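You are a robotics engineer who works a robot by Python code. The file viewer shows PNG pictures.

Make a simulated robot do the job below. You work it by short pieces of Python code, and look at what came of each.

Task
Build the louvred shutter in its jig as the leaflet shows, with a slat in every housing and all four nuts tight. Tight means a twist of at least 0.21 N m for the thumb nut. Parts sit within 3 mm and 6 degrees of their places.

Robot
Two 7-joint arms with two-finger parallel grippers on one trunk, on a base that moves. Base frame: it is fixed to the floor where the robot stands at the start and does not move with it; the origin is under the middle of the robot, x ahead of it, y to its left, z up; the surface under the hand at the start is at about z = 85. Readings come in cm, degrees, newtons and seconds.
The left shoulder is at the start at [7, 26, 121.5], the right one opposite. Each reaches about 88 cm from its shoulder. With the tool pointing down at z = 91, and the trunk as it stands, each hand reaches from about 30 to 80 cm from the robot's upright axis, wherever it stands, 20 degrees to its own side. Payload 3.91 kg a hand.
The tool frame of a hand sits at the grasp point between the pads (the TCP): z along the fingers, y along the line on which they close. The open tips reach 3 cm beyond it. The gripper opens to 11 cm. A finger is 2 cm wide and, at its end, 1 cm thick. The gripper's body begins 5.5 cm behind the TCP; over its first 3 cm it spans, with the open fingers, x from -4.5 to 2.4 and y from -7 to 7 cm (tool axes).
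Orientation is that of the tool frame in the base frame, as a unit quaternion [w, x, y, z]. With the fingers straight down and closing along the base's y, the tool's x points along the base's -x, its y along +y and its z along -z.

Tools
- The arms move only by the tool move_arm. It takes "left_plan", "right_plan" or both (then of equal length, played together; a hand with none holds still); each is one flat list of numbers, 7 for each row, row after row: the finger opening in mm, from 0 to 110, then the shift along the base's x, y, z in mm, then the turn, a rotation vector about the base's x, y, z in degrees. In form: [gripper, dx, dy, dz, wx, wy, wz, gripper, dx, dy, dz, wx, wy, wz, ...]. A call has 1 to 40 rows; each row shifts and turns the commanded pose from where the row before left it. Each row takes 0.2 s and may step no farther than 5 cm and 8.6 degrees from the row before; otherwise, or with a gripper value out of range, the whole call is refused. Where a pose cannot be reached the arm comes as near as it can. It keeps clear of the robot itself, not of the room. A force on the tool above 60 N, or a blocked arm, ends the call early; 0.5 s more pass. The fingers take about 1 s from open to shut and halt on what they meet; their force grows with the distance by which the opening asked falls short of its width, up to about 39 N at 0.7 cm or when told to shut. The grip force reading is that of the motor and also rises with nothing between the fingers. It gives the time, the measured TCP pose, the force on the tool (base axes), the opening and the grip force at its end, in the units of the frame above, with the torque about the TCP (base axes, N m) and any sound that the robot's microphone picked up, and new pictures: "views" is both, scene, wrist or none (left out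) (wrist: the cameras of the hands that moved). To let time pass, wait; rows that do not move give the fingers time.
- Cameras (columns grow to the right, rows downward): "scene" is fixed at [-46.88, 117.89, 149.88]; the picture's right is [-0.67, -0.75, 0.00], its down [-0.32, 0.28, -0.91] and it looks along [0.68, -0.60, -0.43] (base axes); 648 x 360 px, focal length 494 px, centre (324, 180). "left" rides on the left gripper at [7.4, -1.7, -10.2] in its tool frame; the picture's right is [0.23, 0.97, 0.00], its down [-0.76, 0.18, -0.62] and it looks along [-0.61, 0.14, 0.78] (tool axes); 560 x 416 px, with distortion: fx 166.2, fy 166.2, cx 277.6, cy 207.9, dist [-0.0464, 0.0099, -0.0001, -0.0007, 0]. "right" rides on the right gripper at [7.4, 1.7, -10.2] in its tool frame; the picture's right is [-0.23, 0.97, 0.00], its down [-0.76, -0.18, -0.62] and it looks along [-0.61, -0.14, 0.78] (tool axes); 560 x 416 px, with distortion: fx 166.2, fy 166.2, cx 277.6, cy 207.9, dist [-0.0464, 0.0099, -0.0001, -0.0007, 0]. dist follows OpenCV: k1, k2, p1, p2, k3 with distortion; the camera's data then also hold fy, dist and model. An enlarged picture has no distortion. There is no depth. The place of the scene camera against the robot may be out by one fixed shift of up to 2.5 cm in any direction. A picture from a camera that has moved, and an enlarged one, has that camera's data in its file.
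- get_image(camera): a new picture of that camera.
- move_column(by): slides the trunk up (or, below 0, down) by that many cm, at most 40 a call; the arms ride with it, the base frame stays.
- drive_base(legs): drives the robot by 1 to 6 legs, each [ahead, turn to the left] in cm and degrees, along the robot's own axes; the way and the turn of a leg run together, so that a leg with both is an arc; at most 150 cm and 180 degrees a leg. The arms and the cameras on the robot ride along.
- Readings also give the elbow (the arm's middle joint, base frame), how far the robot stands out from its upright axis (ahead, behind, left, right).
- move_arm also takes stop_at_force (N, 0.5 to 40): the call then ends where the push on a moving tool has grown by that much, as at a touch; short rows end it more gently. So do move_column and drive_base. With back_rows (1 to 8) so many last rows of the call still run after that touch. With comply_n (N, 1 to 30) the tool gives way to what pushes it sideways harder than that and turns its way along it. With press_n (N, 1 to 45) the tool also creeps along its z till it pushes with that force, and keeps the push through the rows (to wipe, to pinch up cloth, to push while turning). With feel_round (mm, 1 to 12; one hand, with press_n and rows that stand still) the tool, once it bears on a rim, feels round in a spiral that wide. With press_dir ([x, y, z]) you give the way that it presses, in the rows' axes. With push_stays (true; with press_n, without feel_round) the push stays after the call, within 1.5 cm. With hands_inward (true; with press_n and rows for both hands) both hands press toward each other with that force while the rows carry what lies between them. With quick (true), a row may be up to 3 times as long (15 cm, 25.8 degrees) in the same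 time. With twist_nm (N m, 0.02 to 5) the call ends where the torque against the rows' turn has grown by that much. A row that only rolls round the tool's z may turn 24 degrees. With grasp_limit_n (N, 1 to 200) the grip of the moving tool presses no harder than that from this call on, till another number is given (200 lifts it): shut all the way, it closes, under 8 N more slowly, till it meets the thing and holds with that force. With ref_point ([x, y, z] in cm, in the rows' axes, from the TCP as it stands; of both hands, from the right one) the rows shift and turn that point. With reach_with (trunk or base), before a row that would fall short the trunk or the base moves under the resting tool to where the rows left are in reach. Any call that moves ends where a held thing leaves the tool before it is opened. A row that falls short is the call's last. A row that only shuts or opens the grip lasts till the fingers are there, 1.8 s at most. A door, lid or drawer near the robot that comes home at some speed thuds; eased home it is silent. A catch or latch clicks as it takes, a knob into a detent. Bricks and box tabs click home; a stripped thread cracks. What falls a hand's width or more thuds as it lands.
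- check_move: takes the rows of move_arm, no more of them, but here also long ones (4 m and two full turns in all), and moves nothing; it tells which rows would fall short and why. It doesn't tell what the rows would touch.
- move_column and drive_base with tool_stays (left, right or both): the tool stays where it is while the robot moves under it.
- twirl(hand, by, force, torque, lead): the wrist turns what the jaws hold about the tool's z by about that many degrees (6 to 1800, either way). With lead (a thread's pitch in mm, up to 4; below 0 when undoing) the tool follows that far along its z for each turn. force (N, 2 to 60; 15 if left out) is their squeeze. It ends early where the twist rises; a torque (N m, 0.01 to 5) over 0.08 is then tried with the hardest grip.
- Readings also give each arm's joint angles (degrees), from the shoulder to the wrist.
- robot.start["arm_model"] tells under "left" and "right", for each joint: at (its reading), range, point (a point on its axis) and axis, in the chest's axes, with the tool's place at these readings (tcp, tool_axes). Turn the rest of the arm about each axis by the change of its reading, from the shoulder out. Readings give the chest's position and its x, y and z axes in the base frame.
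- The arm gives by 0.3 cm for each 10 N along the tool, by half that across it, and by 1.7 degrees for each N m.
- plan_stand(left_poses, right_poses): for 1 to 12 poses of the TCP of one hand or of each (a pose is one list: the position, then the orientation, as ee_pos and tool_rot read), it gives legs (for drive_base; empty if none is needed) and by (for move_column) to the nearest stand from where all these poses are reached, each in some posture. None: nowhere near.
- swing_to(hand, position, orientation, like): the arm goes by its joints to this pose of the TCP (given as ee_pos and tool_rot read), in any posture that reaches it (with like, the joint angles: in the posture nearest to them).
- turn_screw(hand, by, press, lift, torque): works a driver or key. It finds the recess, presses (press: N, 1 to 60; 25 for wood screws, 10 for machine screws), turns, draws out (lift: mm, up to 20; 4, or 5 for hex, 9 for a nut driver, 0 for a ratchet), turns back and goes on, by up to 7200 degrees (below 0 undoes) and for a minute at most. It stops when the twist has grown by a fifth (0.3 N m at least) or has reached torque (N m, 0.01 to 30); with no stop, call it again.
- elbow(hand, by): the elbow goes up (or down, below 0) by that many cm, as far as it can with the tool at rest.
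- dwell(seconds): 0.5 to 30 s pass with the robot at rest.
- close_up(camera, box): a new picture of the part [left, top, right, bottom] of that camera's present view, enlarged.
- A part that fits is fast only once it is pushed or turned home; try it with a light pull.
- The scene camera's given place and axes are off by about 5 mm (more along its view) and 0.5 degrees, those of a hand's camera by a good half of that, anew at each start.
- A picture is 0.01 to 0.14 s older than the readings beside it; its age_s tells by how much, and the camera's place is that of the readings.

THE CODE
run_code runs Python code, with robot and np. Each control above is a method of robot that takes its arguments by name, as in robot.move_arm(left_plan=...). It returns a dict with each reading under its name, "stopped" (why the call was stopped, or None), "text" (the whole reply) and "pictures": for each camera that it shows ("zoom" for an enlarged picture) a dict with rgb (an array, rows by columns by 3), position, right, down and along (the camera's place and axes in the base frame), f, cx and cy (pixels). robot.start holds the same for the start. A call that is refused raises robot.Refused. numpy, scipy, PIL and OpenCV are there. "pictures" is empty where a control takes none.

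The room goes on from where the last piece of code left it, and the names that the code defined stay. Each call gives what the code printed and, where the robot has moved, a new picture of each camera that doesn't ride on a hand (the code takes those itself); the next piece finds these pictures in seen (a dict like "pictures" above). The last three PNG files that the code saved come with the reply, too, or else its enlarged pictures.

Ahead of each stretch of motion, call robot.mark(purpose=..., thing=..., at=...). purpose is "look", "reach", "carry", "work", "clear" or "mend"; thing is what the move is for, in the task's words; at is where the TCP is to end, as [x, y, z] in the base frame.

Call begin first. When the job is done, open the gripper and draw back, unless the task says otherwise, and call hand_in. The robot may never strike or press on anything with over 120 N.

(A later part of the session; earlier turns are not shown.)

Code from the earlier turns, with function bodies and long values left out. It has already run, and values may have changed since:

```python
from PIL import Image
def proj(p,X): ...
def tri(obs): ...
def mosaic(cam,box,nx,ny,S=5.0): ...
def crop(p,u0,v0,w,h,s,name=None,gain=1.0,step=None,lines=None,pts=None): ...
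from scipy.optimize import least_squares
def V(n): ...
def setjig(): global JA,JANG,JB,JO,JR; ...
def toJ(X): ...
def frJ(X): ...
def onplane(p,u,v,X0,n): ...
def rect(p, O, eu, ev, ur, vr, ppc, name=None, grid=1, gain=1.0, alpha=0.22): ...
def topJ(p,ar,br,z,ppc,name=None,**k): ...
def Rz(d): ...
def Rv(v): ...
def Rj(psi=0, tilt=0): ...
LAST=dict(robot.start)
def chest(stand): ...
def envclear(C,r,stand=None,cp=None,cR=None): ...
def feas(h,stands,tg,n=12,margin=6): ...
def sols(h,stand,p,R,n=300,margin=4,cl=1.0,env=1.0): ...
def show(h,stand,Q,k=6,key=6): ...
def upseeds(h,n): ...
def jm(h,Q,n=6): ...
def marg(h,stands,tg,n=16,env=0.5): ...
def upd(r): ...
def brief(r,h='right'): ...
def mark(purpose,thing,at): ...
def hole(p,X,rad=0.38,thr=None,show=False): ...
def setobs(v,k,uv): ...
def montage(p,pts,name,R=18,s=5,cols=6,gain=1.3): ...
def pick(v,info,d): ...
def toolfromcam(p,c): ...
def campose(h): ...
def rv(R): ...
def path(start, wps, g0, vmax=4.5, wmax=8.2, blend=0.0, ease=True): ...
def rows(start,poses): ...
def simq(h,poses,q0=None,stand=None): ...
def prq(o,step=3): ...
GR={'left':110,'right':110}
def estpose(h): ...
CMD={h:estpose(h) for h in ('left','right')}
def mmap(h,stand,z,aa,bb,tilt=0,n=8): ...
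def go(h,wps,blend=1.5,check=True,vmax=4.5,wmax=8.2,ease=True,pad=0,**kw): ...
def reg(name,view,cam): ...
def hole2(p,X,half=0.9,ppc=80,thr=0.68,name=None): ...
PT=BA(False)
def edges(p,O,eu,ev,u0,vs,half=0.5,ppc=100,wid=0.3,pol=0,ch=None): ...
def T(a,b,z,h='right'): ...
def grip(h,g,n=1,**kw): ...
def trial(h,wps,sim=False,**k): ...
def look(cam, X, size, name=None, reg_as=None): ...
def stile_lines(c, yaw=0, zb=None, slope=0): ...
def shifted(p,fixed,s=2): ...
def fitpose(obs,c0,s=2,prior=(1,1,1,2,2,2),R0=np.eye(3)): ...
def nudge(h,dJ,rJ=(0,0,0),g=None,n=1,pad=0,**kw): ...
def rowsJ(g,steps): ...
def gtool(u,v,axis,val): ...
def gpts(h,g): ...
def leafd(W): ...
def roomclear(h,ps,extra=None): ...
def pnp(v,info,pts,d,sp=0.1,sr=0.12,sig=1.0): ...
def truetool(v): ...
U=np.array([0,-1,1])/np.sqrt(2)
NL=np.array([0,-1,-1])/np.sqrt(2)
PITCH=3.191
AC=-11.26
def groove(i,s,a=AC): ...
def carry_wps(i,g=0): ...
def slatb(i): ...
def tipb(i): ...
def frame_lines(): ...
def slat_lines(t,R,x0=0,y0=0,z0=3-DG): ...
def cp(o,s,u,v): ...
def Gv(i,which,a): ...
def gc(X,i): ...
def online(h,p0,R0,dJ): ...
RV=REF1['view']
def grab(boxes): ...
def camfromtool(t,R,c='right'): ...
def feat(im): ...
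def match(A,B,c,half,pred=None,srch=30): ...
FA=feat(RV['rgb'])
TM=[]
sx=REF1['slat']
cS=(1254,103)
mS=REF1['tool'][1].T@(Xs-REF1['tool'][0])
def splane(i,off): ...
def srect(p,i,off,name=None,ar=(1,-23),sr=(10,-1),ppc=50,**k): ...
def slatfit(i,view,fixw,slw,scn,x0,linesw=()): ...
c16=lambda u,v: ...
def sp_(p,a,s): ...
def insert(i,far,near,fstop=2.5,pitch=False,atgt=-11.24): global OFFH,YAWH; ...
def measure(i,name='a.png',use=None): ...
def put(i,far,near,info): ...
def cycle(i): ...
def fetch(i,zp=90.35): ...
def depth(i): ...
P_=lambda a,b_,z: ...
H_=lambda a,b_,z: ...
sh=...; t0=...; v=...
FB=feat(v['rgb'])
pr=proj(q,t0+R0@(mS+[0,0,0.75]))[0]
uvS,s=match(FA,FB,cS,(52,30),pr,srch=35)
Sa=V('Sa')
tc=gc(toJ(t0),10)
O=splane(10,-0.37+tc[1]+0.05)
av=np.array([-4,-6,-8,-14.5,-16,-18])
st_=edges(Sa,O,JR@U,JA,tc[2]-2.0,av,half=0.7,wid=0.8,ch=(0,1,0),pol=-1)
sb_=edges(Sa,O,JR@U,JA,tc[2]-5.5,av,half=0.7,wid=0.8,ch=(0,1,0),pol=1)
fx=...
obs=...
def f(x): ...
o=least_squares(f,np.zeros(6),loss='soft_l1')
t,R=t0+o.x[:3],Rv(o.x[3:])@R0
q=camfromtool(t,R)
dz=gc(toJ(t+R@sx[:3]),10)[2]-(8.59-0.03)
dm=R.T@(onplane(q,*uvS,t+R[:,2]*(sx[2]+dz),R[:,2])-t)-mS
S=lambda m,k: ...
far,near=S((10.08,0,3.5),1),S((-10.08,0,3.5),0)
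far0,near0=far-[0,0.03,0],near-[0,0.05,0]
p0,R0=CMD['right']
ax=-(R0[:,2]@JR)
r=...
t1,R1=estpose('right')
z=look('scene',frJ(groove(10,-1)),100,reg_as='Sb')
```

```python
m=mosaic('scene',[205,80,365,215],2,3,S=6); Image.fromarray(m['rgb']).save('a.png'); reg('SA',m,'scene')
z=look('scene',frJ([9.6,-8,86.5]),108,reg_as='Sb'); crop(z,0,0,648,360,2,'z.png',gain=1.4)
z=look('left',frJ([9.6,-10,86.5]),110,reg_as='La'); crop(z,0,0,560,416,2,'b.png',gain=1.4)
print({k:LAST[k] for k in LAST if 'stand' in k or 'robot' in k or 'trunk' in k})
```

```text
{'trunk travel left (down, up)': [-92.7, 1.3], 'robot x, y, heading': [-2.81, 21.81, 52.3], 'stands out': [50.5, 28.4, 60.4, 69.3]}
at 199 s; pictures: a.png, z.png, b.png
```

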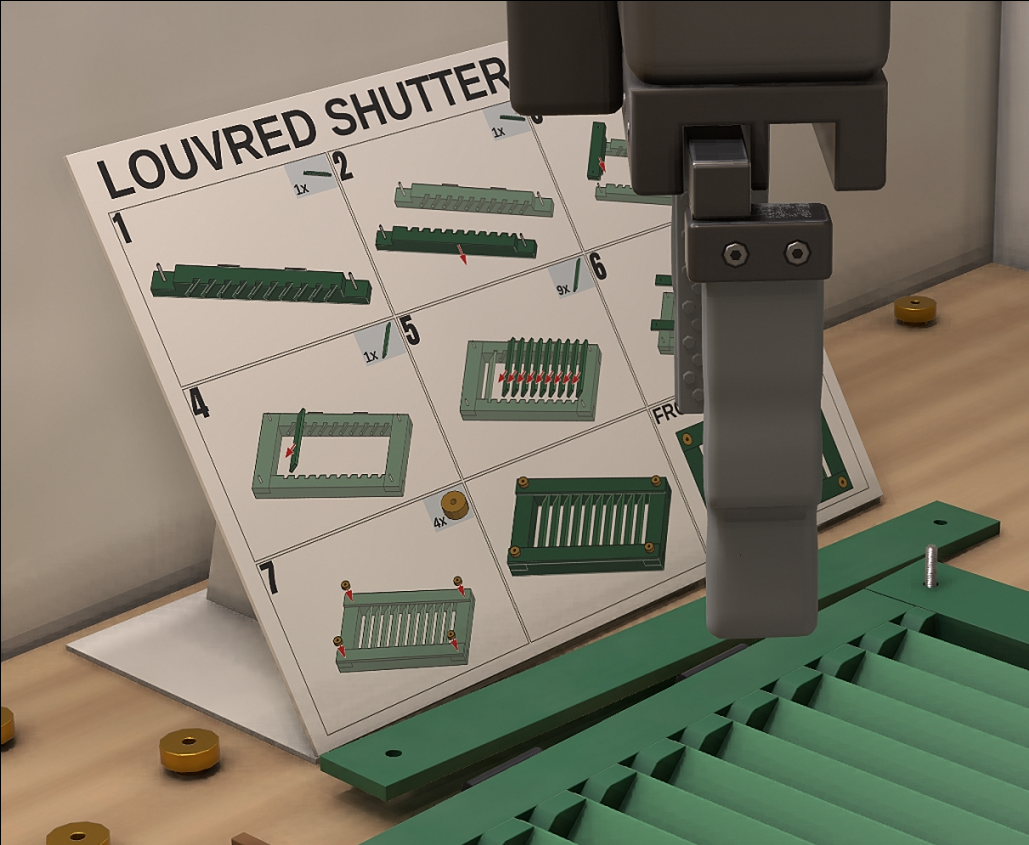

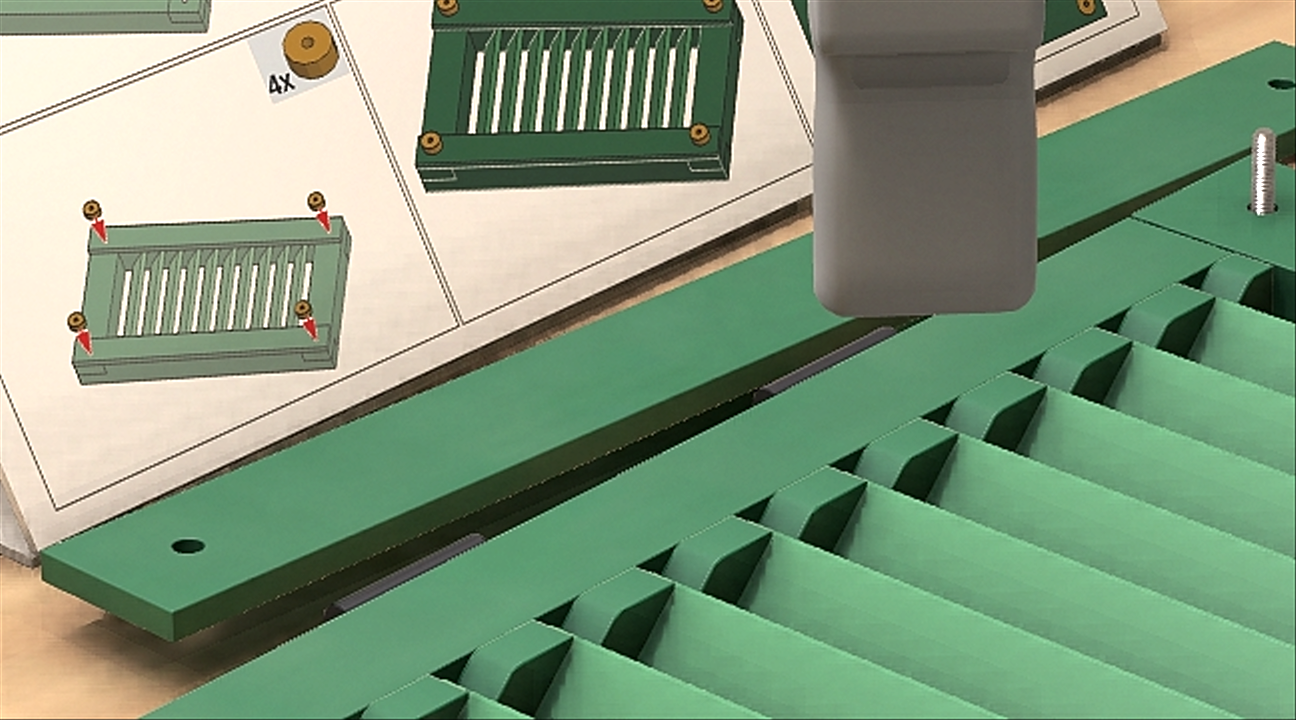

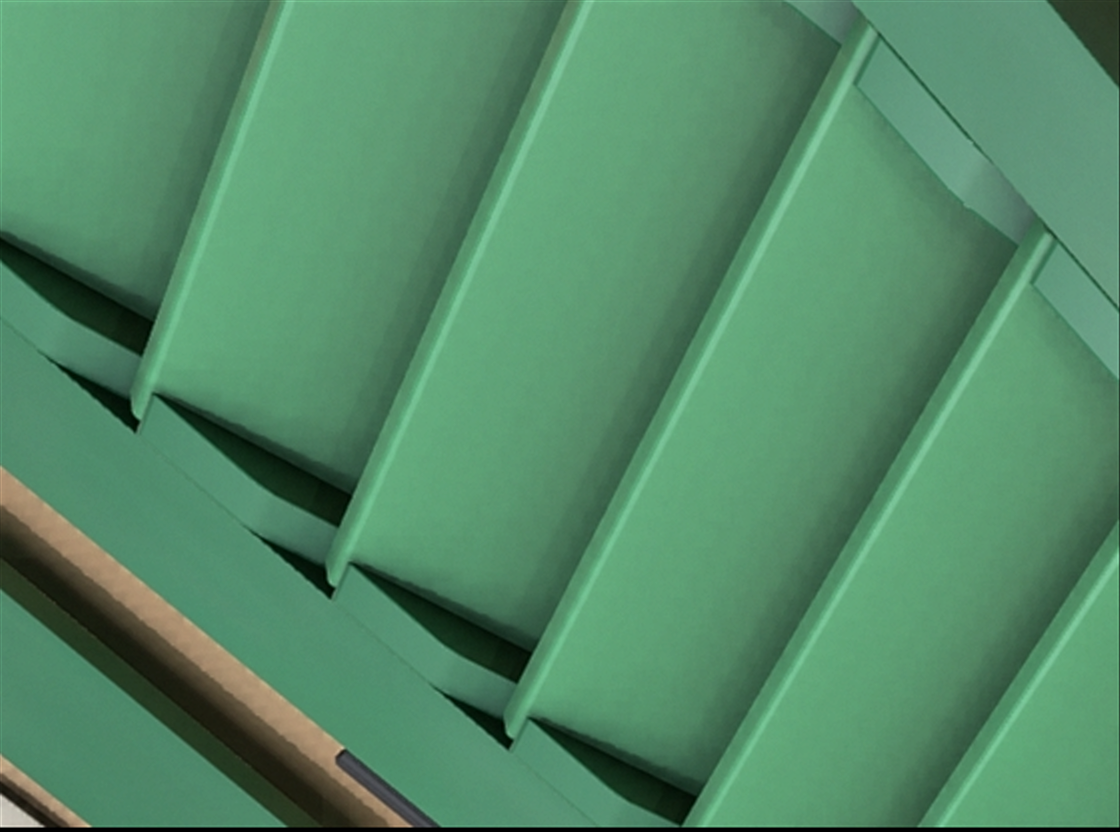

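```python
import time, itertools
t_=time.time()
tgL=[(4,29.5,88.3,0,0),(0,0,93,90,0),(-22.5,0,93,90,0),(16.1,20.3,88.6,45,0),(19.45,11.3,88.6,45,0),(28.8,16,88.6,0,0),(0,20,94,45,0),(-22.5,20,94,45,0),(0,-20,94,45,0),(-22.5,-20,94,45,0)]
stands=[(a,b,th,19.8) for a in(-42,-38) for b in(-24,-17,-10) for th in(-20,-8,4,16)]
M=marg('left',stands,tgL,n=10)
tgR=[(31.9,-60.2,88.6,0,0),(0,-20,94,45,0),(-22.5,-20,94,45,0),(19.45,11.3,88.6,45,0)]
M2=marg('right',stands,tgR,n=10)
print('stand | cB far near n1 n2 n3 FL NL FR NR | n4 FR NR n2')
for s,m1,m2 in zip(stands,M,M2): print(s[:3],m1.round(0).astype(int),m2.round(0).astype(int))
print(time.time()-t_)
```

```text
stand | cB far near n1 n2 n3 FL NL FR NR | n4 FR NR n2
(-42, -24, -20) [50 24  2 38 35 18 25 16 25 -1] [-1 -1 -1 -1]
(-42, -24, -8) [35 25  4 27 31 -1 32 14 25  6] [-1  7 -1 -1]
(-42, -24, 4) [25 24  9 27 24 -1 29 17 20  8] [-1 18  2 -1]
(-42, -24, 16) [31 26 15 -1 -1 -1 27 22 10  5] [-1 24  6 -1]
(-42, -17, -20) [44 24 -1 36 34 24 28  8 24  9] [-1 -1 -1 -1]
(-42, -17, -8) [37 25  6 33 25 -1 27  8 23  6] [-1 15  6 -1]
(-42, -17, 4) [32 25 11 29 24 -1 24 10 12 -1] [-1 24  6 -1]
(-42, -17, 16) [30 25 16 18 -1 -1 24 16 -1 -1] [-1 24 10 -1]
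(-42, -10, -20) [43 24 -1 33 31 29 22  3 24  6] [-1 13 10 -1]
(-42, -10, -8) [35 24  6 32 24 -1 28  4 12 -1] [-1 24  6 -1]
(-42, -10, 4) [27 24 12 28 24 -1 24  7 -1 -1] [-1 24 11 -1]
(-42, -10, 16) [27 17 12 18 -1 -1 25 13 -1 -1] [-1 24 -1 -1]
(-38, -24, -20) [53 18  3 24 31 30 29 15 22 -1] [-1 -1 -1 -1]
(-38, -24, -8) [41 24 -1 34 33 12 31 13 24 -1] [-1  7 -1 -1]
(-38, -24, 4) [34 26  5 25 29 -1 29 13 18 -1] [-1 15 -1 -1]
(-38, -24, 16) [24 24  9 24 18 -1 24 18 10 -1] [20 24 -1 -1]
(-38, -17, -20) [35 19 -1 35 33 32 22  7 24 -1] [-1  6 -1 -1]
(-38, -17, -8) [39 24 -1 31 32 22 25  6 18 -1] [-1 15 -1 -1]
(-38, -17, 4) [34 24  6 27 28 -1 25  7 12 -1] [-1 24 -1 -1]
(-38, -17, 16) [32 24 13 26 18 -1 28 11 -1 -1] [ 1 19 -1 -1]
(-38, -10, -20) [39 18 -1 30 33 32 18  3 20 -1] [-1 15  6 -1]
(-38, -10, -8) [30 24 -1 32 31 24 24  2 13 -1] [-1 24 -1 -1]
(-38, -10, 4) [32 24 -1 27 26 -1 24  3 -1 -1] [-1 24 -1 -1]
(-38, -10, 16) [29 18  8 24  6 -1 24  8 -1 -1] [-1 19 -1 -1]
3.095182180404663
at 199 s; pictures: none, as the robot has not moved
```

```python
tgL=[(4,29.5,88.3,0,0),(0,0,95,90,0),(16.1,20.3,88.6,45,0),(19.45,11.3,88.6,45,0),(28.8,16,88.6,0,0),(0,20,95.5,45,0),(-22.5,20,95.5,45,0),(0,-20,95.5,45,0),(-22.5,-20,95.5,45,0)]
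stands=[(a,b,th,20.8) for a in(-50,-46,-42,-38) for b in(-27,-20,-13,-6) for th in(-40,-30,-20,-10)]
M=marg('left',stands,tgL,n=10)
tgR=[(31.9,-60.2,88.6,0,0),(0,-20,95.5,45,0),(-22.5,-20,95.5,45,0)]
M2=marg('right',stands,tgR,n=10)
print('stand | cB far n1 n2 n3 FL NL FR NR | n4 FR NR')
for s,m1,m2 in zip(stands,M,M2):
    if m1[:7].min()>=3: print(s[:3],m1.round(0).astype(int),m2.round(0).astype(int))
stands=[(a,b,th,20.8) for a in(-50,-46,-42,-38,-34) for b in(-34,-27,-20,-13,-6) for th in(10,20,30,40,50,60)]
M2=marg('right',stands,tgR,n=12)
for s,m2 in zip(stands,M2):
    if m2[0]>=5: print(s[:3],m2.round(0).astype(int))
```

```text
stand | cB far n1 n2 n3 FL NL FR NR | n4 FR NR
(-50, -13, -40) [56 25 24 36 18 28 10 24 14] [-1 -1 -1]
(-50, -6, -40) [33 27 41 36 24 26  4 24 21] [-1 -1  7]
(-46, -27, -40) [49 21 60 40 14 35 25 20 -1] [-1 -1 -1]
(-46, -20, -40) [24 19 49 41 28 32 18 24  6] [-1 -1 -1]
(-46, -20, -30) [51 23 43 35 13 33 14 24 10] [-1 -1 -1]
(-46, -13, -40) [44 19 46 31 34 25  9 24 15] [-1 -1 -1]
(-46, -13, -30) [47 24 41 31 24 27  6 25 15] [-1 -1  5]
(-46, -6, -40) [44 21 32 34 33 20  3 24 15] [-1 -1  8]
(-42, -27, -40) [49 17 45 54 38 25 24 14 -1] [-1 -1 -1]
(-42, -27, -30) [53 19 48 43 26 27 18 21 -1] [-1 -1 -1]
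(-42, -20, -40) [54 13 58 49 41 28 18 19 -1] [-1 -1 -1]
(-42, -20, -30) [55 17 45 34 33 28 13 24 -1] [-1 -1 -1]
(-42, -20, -20) [50 22 27 32 18 30 10 24  7] [-1 -1 -1]
(-42, -13, -40) [46 13 44 40 41 20  9 24 10] [-1 -1 -1]
(-42, -13, -30) [47 18 34 35 36 21  6 24 10] [-1 -1  1]
(-42, -13, -20) [43 24 37 34 24 25  4 25  7] [-1 10  6]
(-38, -27, -40) [24 12 52 58 37 34 20 10 -1] [-1 -1 -1]
(-38, -27, -30) [29 14 49 44 33 32 24 15 -1] [-1 -1 -1]
(-38, -27, -20) [56 17 43 37 29 32 18 18 -1] [-1 -1 -1]
(-38, -27, -10) [44 22 37 32  5 33 16 22 -1] [-1 -1 -1]
(-38, -20, -40) [34  9 34 39 47 24 18 15 -1] [-1 -1 -1]
(-38, -20, -30) [50 12 47 38 39 23 14 21 -1] [-1 -1 -1]
(-38, -20, -20) [42 17 33 31 35 24 10 19 -1] [-1 -1 -1]
(-38, -20, -10) [40 23 32 31 18 28  8 24 -1] [-1 10 -1]
(-38, -13, -40) [42  9 45 46 44 12 10 19 -1] [-1 -1 -1]
(-38, -13, -30) [41 13 44 34 25 16  6 24 -1] [-1 -1 -1]
(-38, -13, -20) [44 19 38 33 34 19  3 24 -1] [-1 11 -1]
(-38, -6, -40) [34 11 43 32 37 11  3 24  6] [-1 -1  8]
(-50, -34, 50) [12 27 19]
(-50, -34, 60) [24 26 13]
(-46, -34, 40) [24 25 16]
(-46, -34, 50) [35 25 18]
(-46, -34, 60) [36 24 14]
(-46, -27, 40) [18 24 15]
(-46, -27, 50) [29 24 10]
(-46, -27, 60) [32 18  4]
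(-42, -34, 30) [33 24  6]
(-42, -34, 40) [38 25 12]
(-42, -34, 50) [46 24 14]
(-42, -34, 60) [39 21 15]
(-42, -27, 30) [24 24 10]
(-42, -27, 40) [41 24 10]
(-42, -27, 50) [25 20 11]
(-42, -27, 60) [24 14 -1]
(-42, -20, 30) [14 24 -1]
(-42, -20, 40) [24 19 -1]
(-42, -20, 50) [36 13 -1]
(-42, -20, 60) [31  9 -1]
(-38, -34, 20) [25 19 -1]
(-38, -34, 30) [35 25 -1]
(-38, -34, 40) [38 24  6]
(-38, -34, 50) [50 24  8]
(-38, -34, 60) [54 18 10]
(-38, -27, 10) [ 6 18 -1]
(-38, -27, 20) [30 24 -1]
(-38, -27, 30) [34 23 -1]
(-38, -27, 40) [45 18 -1]
(-38, -27, 50) [57 16 -1]
(-38, -27, 60) [24 10 -1]
(-38, -20, 20) [20 24 -1]
(-38, -20, 30) [34 19 -1]
(-38, -20, 40) [45 14 -1]
(-38, -20, 50) [52  9 -1]
(-38, -20, 60) [47  5 -1]
(-38, -13, 30) [21 15 -1]
(-38, -13, 40) [29 10 -1]
(-38, -13, 50) [34  6 -1]
(-38, -13, 60) [18  4 -1]
(-34, -34, 10) [29  8 -1]
(-34, -34, 20) [31 17 -1]
(-34, -34, 30) [18 23 -1]
(-34, -34, 40) [24 20 -1]
(-34, -34, 50) [51 22  3]
(-34, -34, 60) [59 12 -1]
(-34, -27, 10) [29 16 -1]
(-34, -27, 20) [31 22 -1]
(-34, -27, 30) [36 19 -1]
(-34, -27, 40) [42 18 -1]
(-34, -27, 50) [56 13 -1]
(-34, -27, 60) [24  7 -1]
(-34, -20, 10) [21 19 -1]
(-34, -20, 20) [33 18 -1]
(-34, -20, 30) [40 18 -1]
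(-34, -20, 40) [24 11 -1]
(-34, -20, 50) [24  6 -1]
(-34, -20, 60) [45  2 -1]
(-34, -13, 20) [28 12 -1]
(-34, -13, 30) [41 11 -1]
(-34, -13, 40) [49  6 -1]
(-34, -13, 50) [46  2 -1]
(-34, -13, 60) [34  2 -1]
(-34, -6, 30) [24  7 -1]
(-34, -6, 40) [29  4 -1]
(-34, -6, 50) [18  3 -1]
at 199 s; pictures: none, as the robot has not moved
```

```python
HA={}
for k in('cAhL','cAhR'):
    X=np.array(PT[k]); look('scene',X,60,reg_as='S'+k); look('left',X,24,reg_as='L'+k)
    a_=hole2(V('S'+k),X,half=1.0); b_=hole2(V('L'+k),X,half=1.2,name='%s.png'%k)
    print(k,toJ(X).round(2),[None if h_ is None else (round(h_[1],2),toJ(h_[2]).round(2)) for h_ in(a_,b_)])
    if a_ and b_:
        Y,res=tri([(V('S'+k),*a_[0]),(V('L'+k),*b_[0])]); print('   tri',toJ(Y).round(2),np.round(res,2))
look('left',frJ([9.6,-13,86.5]),60,reg_as='La'); topJ(V('La'),(2,17),(-26,0),86.65,40,'a.png',gain=1.5)
CMD['right']=estpose('right')
RA=Rj(-271.36,1.9)
wA=[(T(-9.5,-19.0,95.4),Rj(-188,32),20),(T(3,-15.5,95.6),Rj(-245,10),58),(T(9.6,-13.2,94.2),RA,62),(T(9.62,-13.1,91.6),RA,62,2.0)]
print(trial('right',wA,sim=True,blend=0.8)); print(roomclear('right',path(CMD['right'],wA,GR['right'],blend=0.8)))
```

```text
cAhL [10.11  6.98 87.32] [(0.73, array([10.07,  7.01, 87.32])), (0.74, array([10.1 ,  7.17, 87.32]))]
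   tri [ 9.78  7.31 87.56] [0.04 0.04]
cAhR [  9.15 -32.92  86.  ] [(0.71, array([  9.1 , -32.87,  86.  ])), None]
0 [  21.   78. -100.  129.   17.  -25.  -49.] err 0.00 self 16.9 env 13.9 [  1. -50. 131.]
3 [ 33.  79. -95. 130.  -9. -34. -10.] err 0.01 self 17.0 env 16.5 [  2. -48. 132.]
6 [ 45.  75. -91. 125. -36. -33.  30.] err 0.00 self 16.7 env 17.7 [  5. -45. 132.]
9 [ 54.  68. -88. 115. -55. -24.  59.] err 0.00 self 16.2 env 18.2 [  6. -41. 131.]
12 [ 57.  61. -87. 100. -64. -19.  78.] err 0.00 self 15.5 env 13.7 [  8. -36. 130.]
14 [ 56.  58. -88.  95. -62. -19.  77.] err 0.02 self 15.2 env 11.9 [  8. -35. 129.]
15 rows: every row is in reach
(1.73, 22.07)
at 199 s; pictures: scene, cAhL.png, cAhR.png, a.png
```

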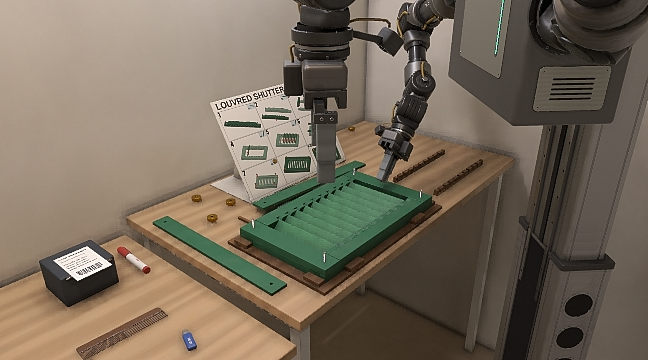

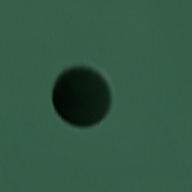

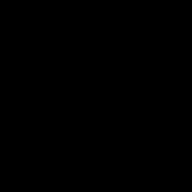

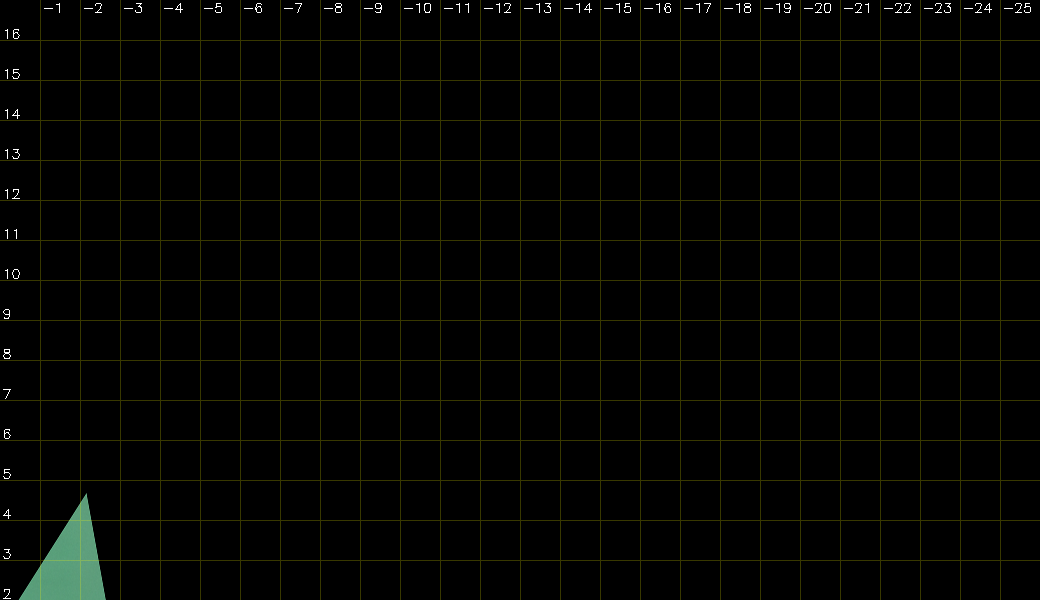

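```python
wA=[(T(-9.5,-19.0,95.4),Rj(-188,32),20),(T(3,-15.5,95.6),Rj(-245,10),56),(T(9.6,-13.2,94.2),RA,58),(T(9.62,-13.1,91.4),RA,58,2.0)]
mark('reach','cover strip',frJ([9.62,-13.05,88.8]))
r=go('right',wA,blend=0.8)
m=mosaic('right',[150,30,420,260],2,2,S=4); reg('RA1',m,'right'); Image.fromarray(np.clip(m['rgb']*1.3,0,255).astype(np.uint8)).save('a.png')
topJ(V('RA1'),(0,17),(-26,-4),86.5,50,'b.png',gain=1.4)
print(toJ(estpose('right')[0]).round(2))
```

```text
stopped: None | t 202.6 | J [  9.48 -13.2   91.4 ] F [-0.4, -1.3, 0.5] T [0.01, -0.02, 0.02] w 5.78 gf 0.1 q [53.8, 58.1, -86.3, 94.0, -61.1, -19.5, 75.9]
right joints allow a turn about the tool's z of: [100.0, -260.0]
[  9.46 -13.17  91.45]
at 203 s; pictures: scene, a.png, b.png
```

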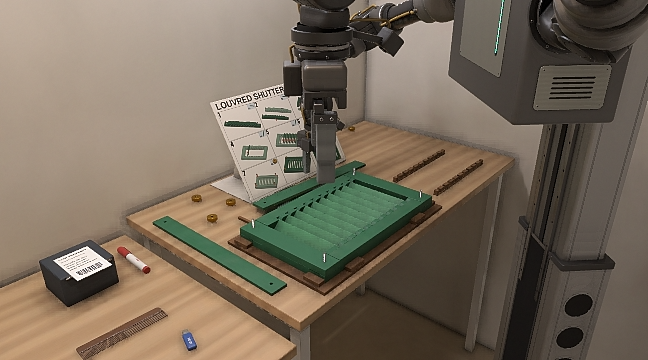

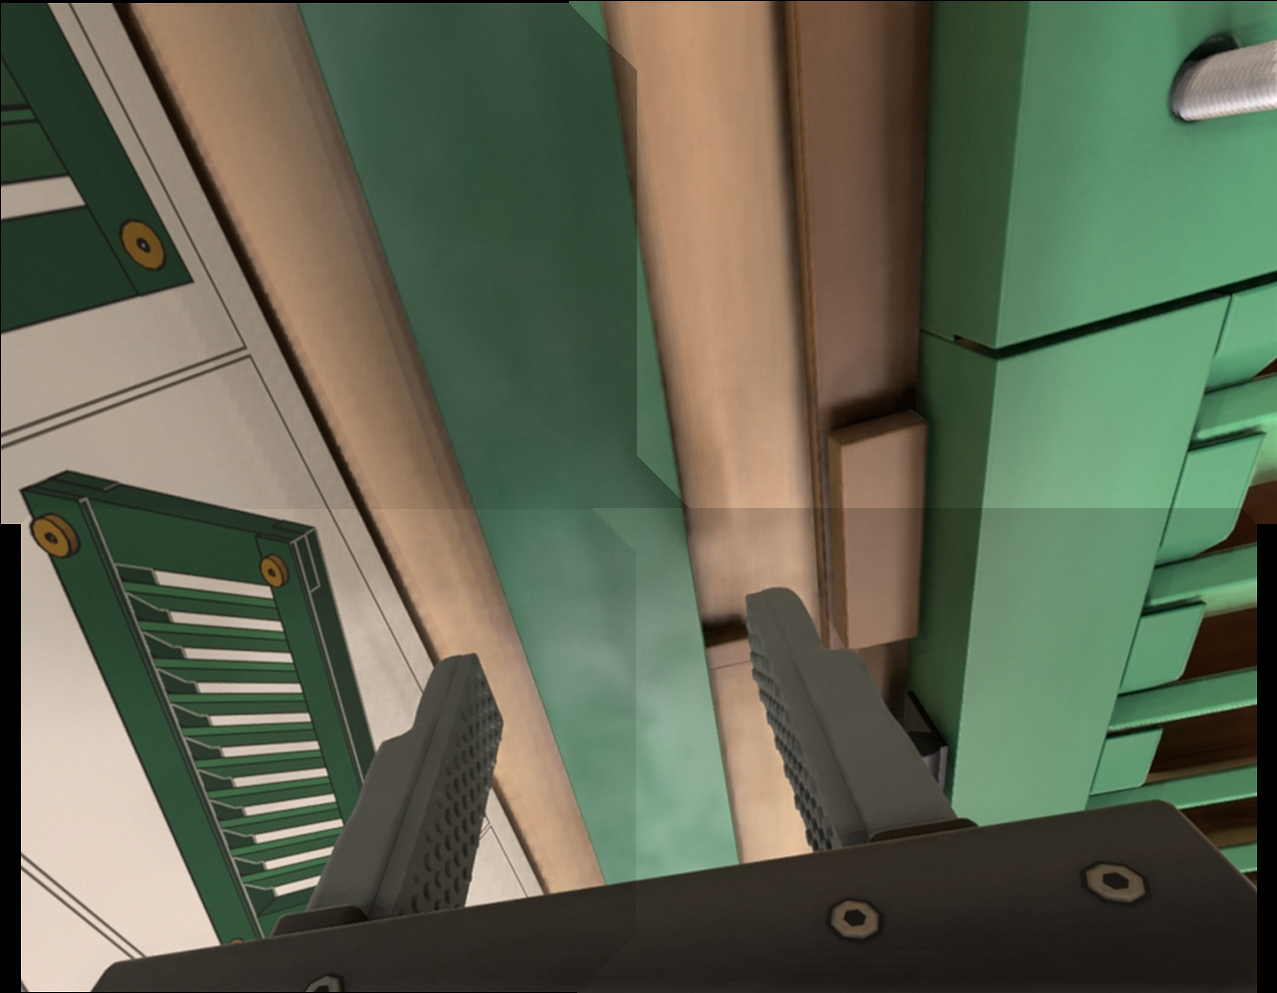

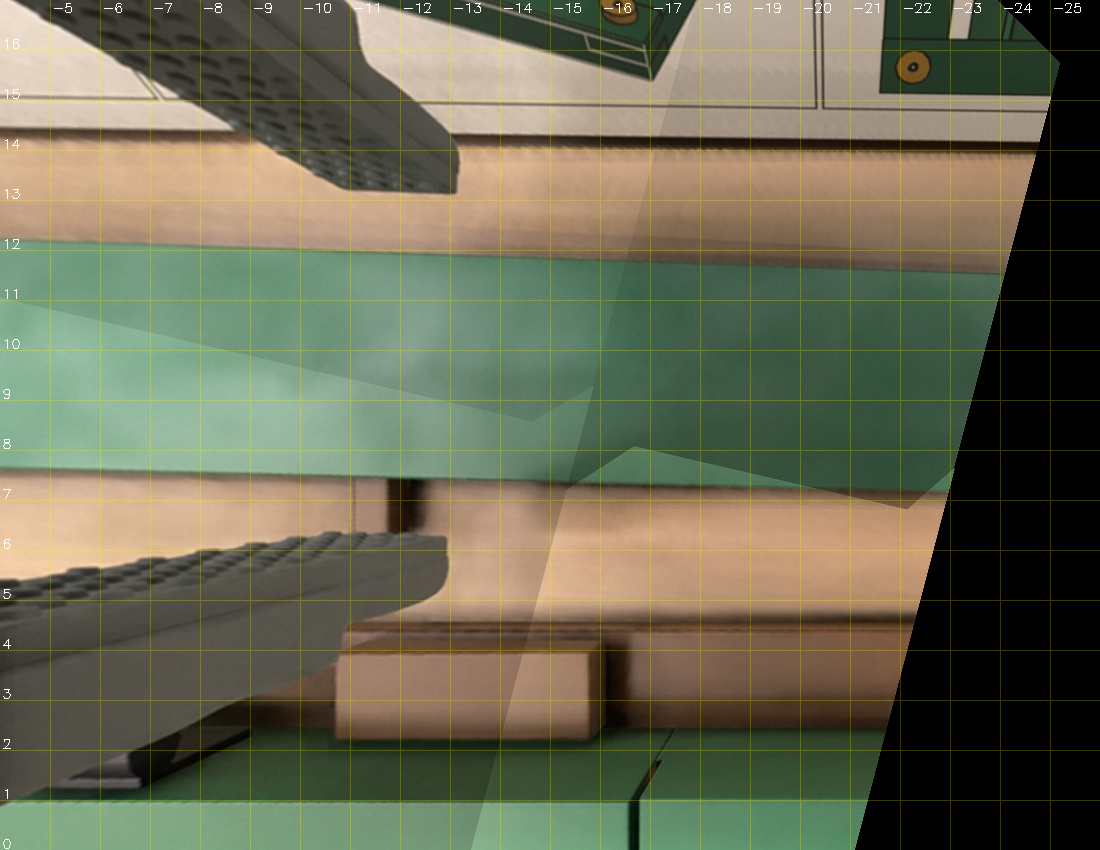

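```python
def coverR(yaw,pitch,roll=0): return JR@Rz(yaw)@Rv([pitch,0,0])@Rv([0,roll,0])   # columns: across, along(+b), up
def cedges(view,c,Rc,vs,hw=2.225,half=0.35):
    o=[]
    for sg in(1,-1):
        e=edges(view,c,Rc[:,0],Rc[:,1],sg*hw,vs,half=half,wid=0.8); o.append(e)
    return np.array(o)
v=V('RA1'); c=frJ([9.63,-12.95,86.65]); Rc=coverR(-1.4,1.9); vs=np.array([8,6,4,1,-2,-4,-6,-8])
e=cedges(v,c,Rc,vs); print(e.round(2)); mid=e.mean(0); print('mid',np.polyfit(vs,mid,1).round(4),'width',(e[0]-e[1]).round(2))
print('stile far edge',edges(v,frJ([0,0,89.37]),JA,JB,2.23,[-8,-10,-12,-14,-16,-19,-20],half=0.4,wid=0.6).round(2))
print('groove back',edges(v,frJ([0,0,89.37]),JA,JB,-1.06,[-8.5,-11.5,-14.5,-17],half=0.3,wid=0.4).round(2))
for k in('cAhL','cAhR'):
    X=np.array(PT[k]); h_=hole2(V('S'+k),X,half=1.0); p_=V('S'+k)
    for da_ in(0,):
        Y=onplane(p_,*h_[0],c+Rc[:,0]*np.polyval(np.polyfit(vs,mid,1),20 if k=='cAhL' else -20),Rc[:,0]); print(k,toJ(Y).round(2))
```

```text
[[ 2.28  2.28  2.27  2.26  2.26  2.26  2.21  2.21]
 [-2.16 -2.16 -2.16 -2.18 -2.17 -2.2  -2.18 -2.37]]
mid [0.0063 0.0289] width [4.44 4.44 4.43 4.44 4.43 4.46 4.4  4.58]
stile far edge [2.3  2.29 2.28 2.28 2.28 2.32 2.32]
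groove back [-0.95 -0.96 -0.97 -0.97]
cAhL [10.27  6.83 87.18]
cAhR [  9.05 -32.8   86.03]
at 203 s; pictures: none, as the robot has not moved
```

```python
e0=estpose('right'); print('cmd-est',((CMD['right'][0]-e0[0])@JR).round(2),(rv(CMD['right'][1]@e0[1].T)@JR).round(2))
OA=(CMD['right'][0]-e0[0])*0.7
RA=Rj(-271.5,1.9)
r=go('right',[(frJ([9.65,-12.95,90.6])+OA,RA,58),(frJ([9.66,-12.95,88.85])+OA,RA,58)],vmax=1.0,blend=0.3,stop_at_force=4)
print(toJ(estpose('right')[0]).round(2))
if r['stopped'] is None:
    r=grip('right',0); print(toJ(estpose('right')[0]).round(2))
m=mosaic('right',[150,30,420,260],2,2,S=4); reg('RA2',m,'right'); Image.fromarray(np.clip(m['rgb']*1.3,0,255).astype(np.uint8)).save('a.png')
```

```text
cmd-est [ 0.16  0.07 -0.05] [0.05 0.04 0.18]
stopped: None | t 204.2 | J [  9.74 -12.95  88.62] F [0.2, -0.4, -0.2] T [-0.01, 0.0, -0.01] w 5.78 gf 0.0 q [51.5, 55.9, -86.7, 89.0, -57.7, -19.3, 72.5]
right joints allow a turn about the tool's z of: [100.0, -260.0]
[  9.74 -12.99  88.73]
stopped: None | t 205.1 | J [  9.74 -12.94  88.6 ] F [-0.8, -0.4, -0.1] T [0.0, -0.04, 0.01] w 4.38 gf 38.4 q [51.5, 55.8, -86.7, 88.9, -57.6, -19.4, 72.5]
[  9.75 -12.98  88.71]
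at 205 s; pictures: scene, a.png
```

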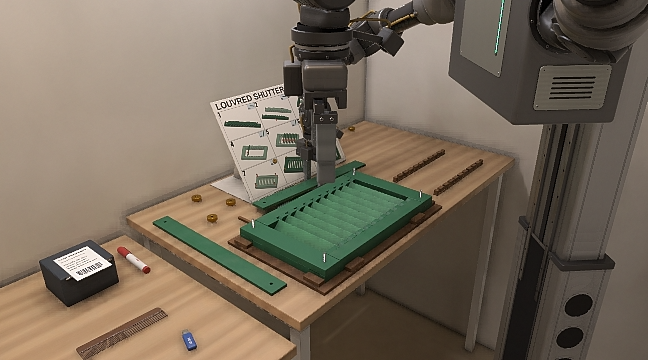

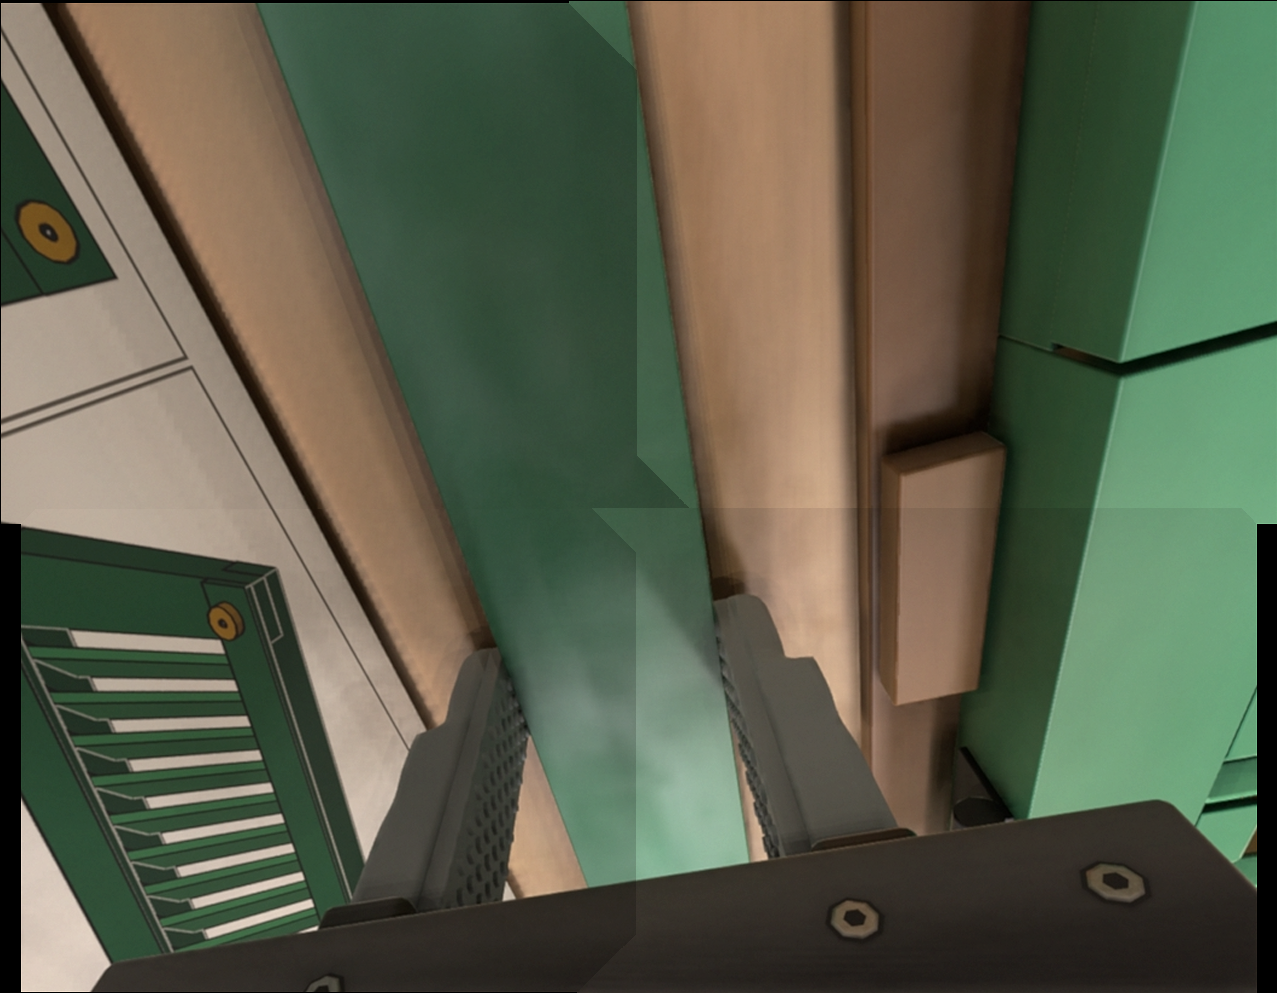

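```python
p0=CMD['right'][0]; R1=Rj(-270.03,0)
w=[(p0+[0,0,2.0],RA,0,1.5),(frJ([8.8,-12.3,95.5]),Rj(-271,0.5),0,3),(frJ([-4,-7,96.0]),R1,0),(frJ([-20.5,-0.4,95.9]),R1,0),(frJ([-22.5,0.05,95.5]),R1,0,2.0),(frJ([-22.5,0.05,94.75]),R1,0,0.8)]
print(trial('right',w,sim=True,blend=0.6,vmax=4.0))
mark('carry','cover strip',frJ([-22.5,0.05,92.3]))
r=go('right',w,blend=0.6,vmax=4.0)
print(toJ(estpose('right')[0]).round(2),(rv(estpose('right')[1]@R1.T)@JR).round(2))
ST={'FL':np.array([0,19.97,91.49]),'FR':np.array([0,-19.98,91.49]),'NL':np.array([-22.5,20.04,91.49]),'NR':np.array([-22.52,-19.91,91.49])}
ims=[]
for k in('NL','NR'):
    z=look('scene',frJ(ST[k]),54,reg_as='S'+k); ims.append(crop(z,0,0,648,360,1,gain=1.4))
Image.fromarray(np.hstack(ims)).save('z.png')
m=mosaic('right',[150,30,420,260],2,2,S=4); reg('RA3',m,'right'); Image.fromarray(np.clip(m['rgb']*1.3,0,255).astype(np.uint8)).save('a.png')
```

```text
0 [ 53.  57. -86.  91. -60. -19.  74.] err 0.00 self 15.0 env 10.8 [  7. -34. 127.]
3 [ 58.  58. -85. 104. -72. -21.  88.] err 0.00 self 15.1 env 16.3 [  8. -34. 129.]
6 [ 58.  46. -88. 118. -81. -29. 114.] err 0.00 self 13.5 env 19.0 [  8. -27. 126.]
9 [  65.   26. -104.  124.  -82.  -32.  143.] err 0.00 self 10.4 env 18.9 [  5. -14. 126.]
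12 [  66.   11. -111.  123.  -82.  -33.  158.] err 0.00 self 7.6 env 18.1 [  0.  -5. 125.]
13 [  66.   11. -111.  122.  -82.  -33.  158.] err 0.01 self 7.7 env 17.8 [  0.  -5. 125.]
14 rows: every row is in reach
stopped: None | t 208.3 | J [-22.27   0.12  94.73] F [1.5, -0.1, -1.1] T [-0.03, 0.01, -0.02] w 4.38 gf 39.1 q [71.4, 8.7, -119.9, 121.6, -71.0, -32.6, 157.0]
right joints allow a turn about the tool's z of: [10.0, -330.0]
[-22.32   0.14  94.7 ] [ 0.18  0.07 -0.09]
at 208 s; pictures: scene, z.png, a.png
```

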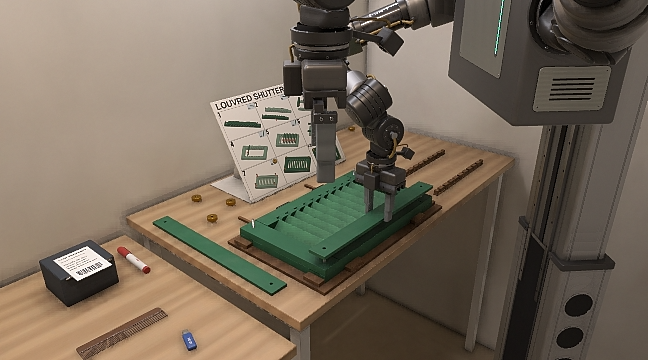

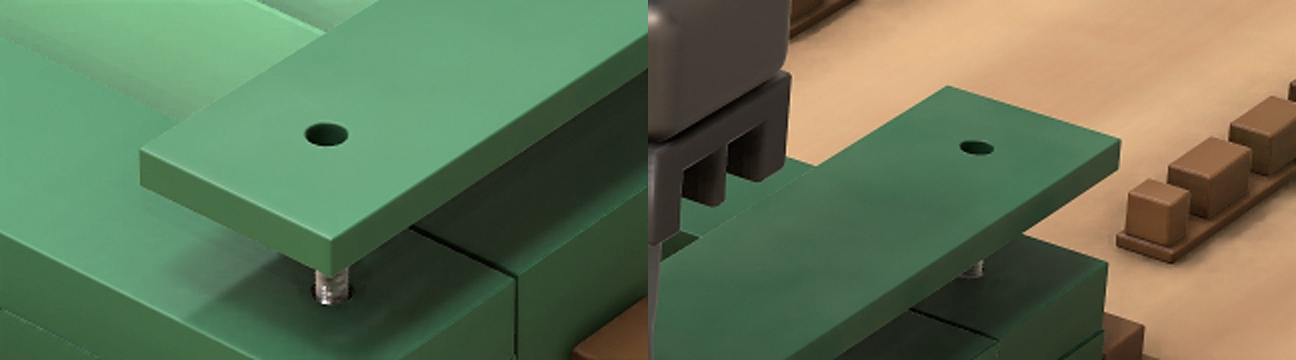

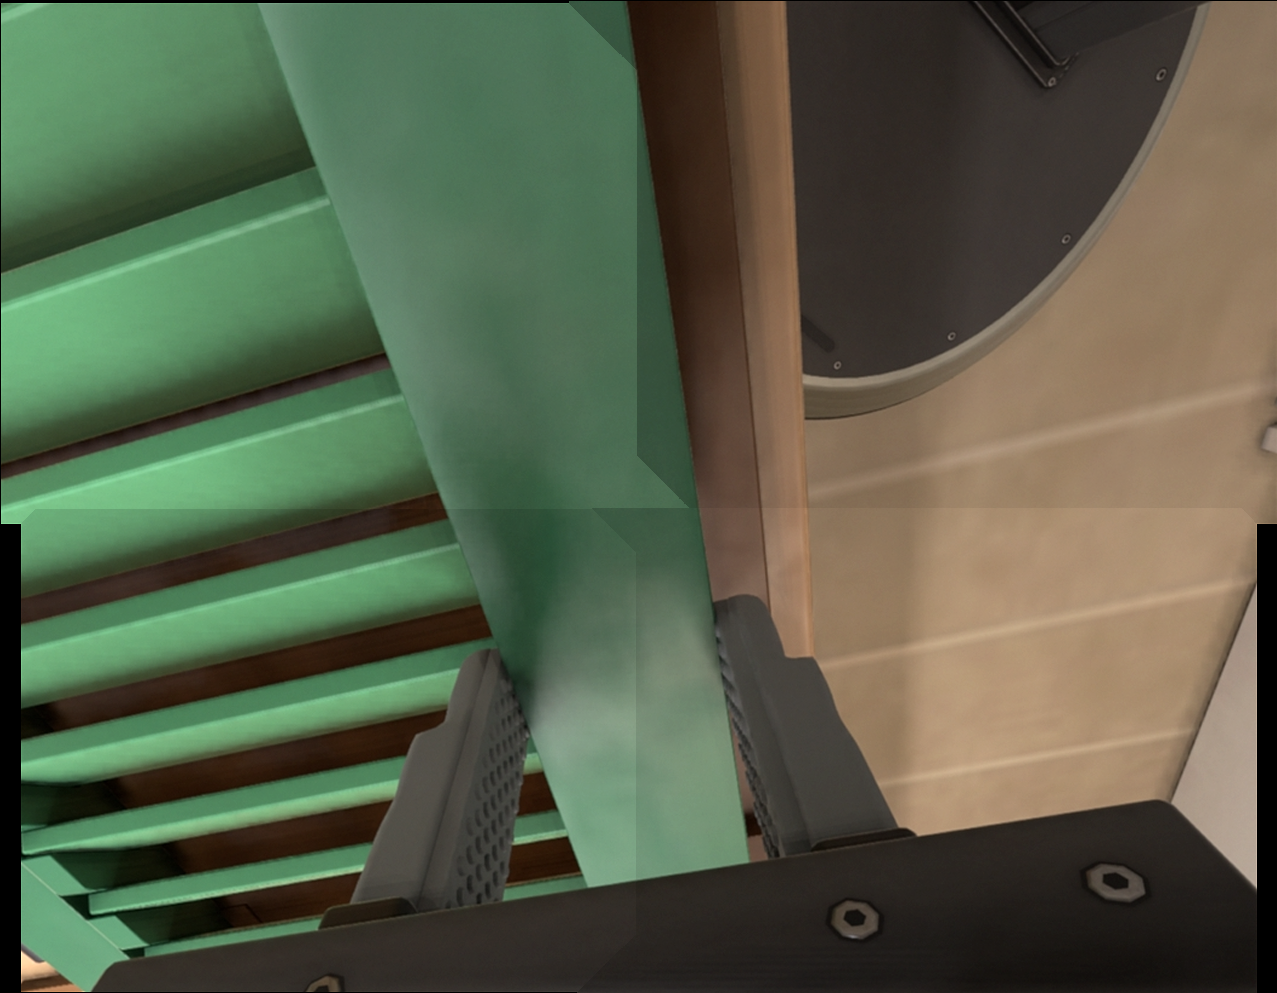

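```python
ims=[]
for k in('NL','NR'):
    z=look('left',frJ(ST[k]),30,reg_as='L'+k); ims.append(crop(z,0,0,560,416,1.15,gain=1.4,pts=[frJ(ST[k]+[0,0,1.2]),frJ(ST[k]*[1,1,0]+[0,0,89.37])]))
Image.fromarray(np.hstack(ims)).save('z.png')
print(toJ(V('LNL')['position']).round(1))
for k in('NL','NR'):
    X=frJ(ST[k]+[0,0,1.2]); a_=hole2(V('S'+k),X,half=0.9); b_=hole2(V('L'+k),X,half=0.9)
    print(k,[None if h_ is None else (round(h_[1],2),(toJ(h_[2])-ST[k]).round(2)) for h_ in(a_,b_)])
    if a_ and b_:
        Y,res=tri([(V('S'+k),*a_[0]),(V('L'+k),*b_[0])]); print('   tri',(toJ(Y)-ST[k]).round(2),np.round(res,2))
v=V('RA3'); t1,R1e=truetool('RA3'); print('tool',toJ(t1).round(2))
c=t1+R1e[:,2]*2.03; e=cedges(v,c,coverR(0,0),np.array([6,4,2,-2,-4,-6,-8])); print(e.round(2),e.mean(0).round(2))
print('jig edge',edges(v,frJ([0,0,85.92]),JA,JB,-26.9,[-1,-3,-5,-7,-9],half=0.6,wid=0.8).round(2),'table edge',edges(v,frJ([0,0,85.15]),JA,JB,-28.2,[-1,-3,-5,-7,-9],half=0.6,wid=0.8).round(2))
p=robot.get_image(camera='right')['pictures']['right']; reg('RA3w',p,'right'); crop(p,0,0,560,416,2,'a.png',gain=1.3);
```

```text
[-46.5  37.6 139.4]
NL [(0.76, array([0.04, 0.15, 1.2 ])), (0.76, array([0.07, 0.07, 1.2 ]))]
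   tri [0.13 0.03 1.1 ] [0.01 0.01]
NR [(0.73, array([-0.14,  0.49,  1.2 ])), None]
tool [-22.32   0.14  94.7 ]
[[ 2.21  2.2   2.2   2.19  2.17  2.15  2.14]
 [-2.18 -2.18 -2.18 -2.23 -2.24 -2.25 -2.25]] [ 0.02  0.01  0.01 -0.02 -0.03 -0.05 -0.05]
jig edge [-26.65 -26.65 -26.64 -26.63 -26.63] table edge [-28.08 -28.08 -28.09 -28.09 -28.09]
at 208 s; pictures: z.png, a.png
```

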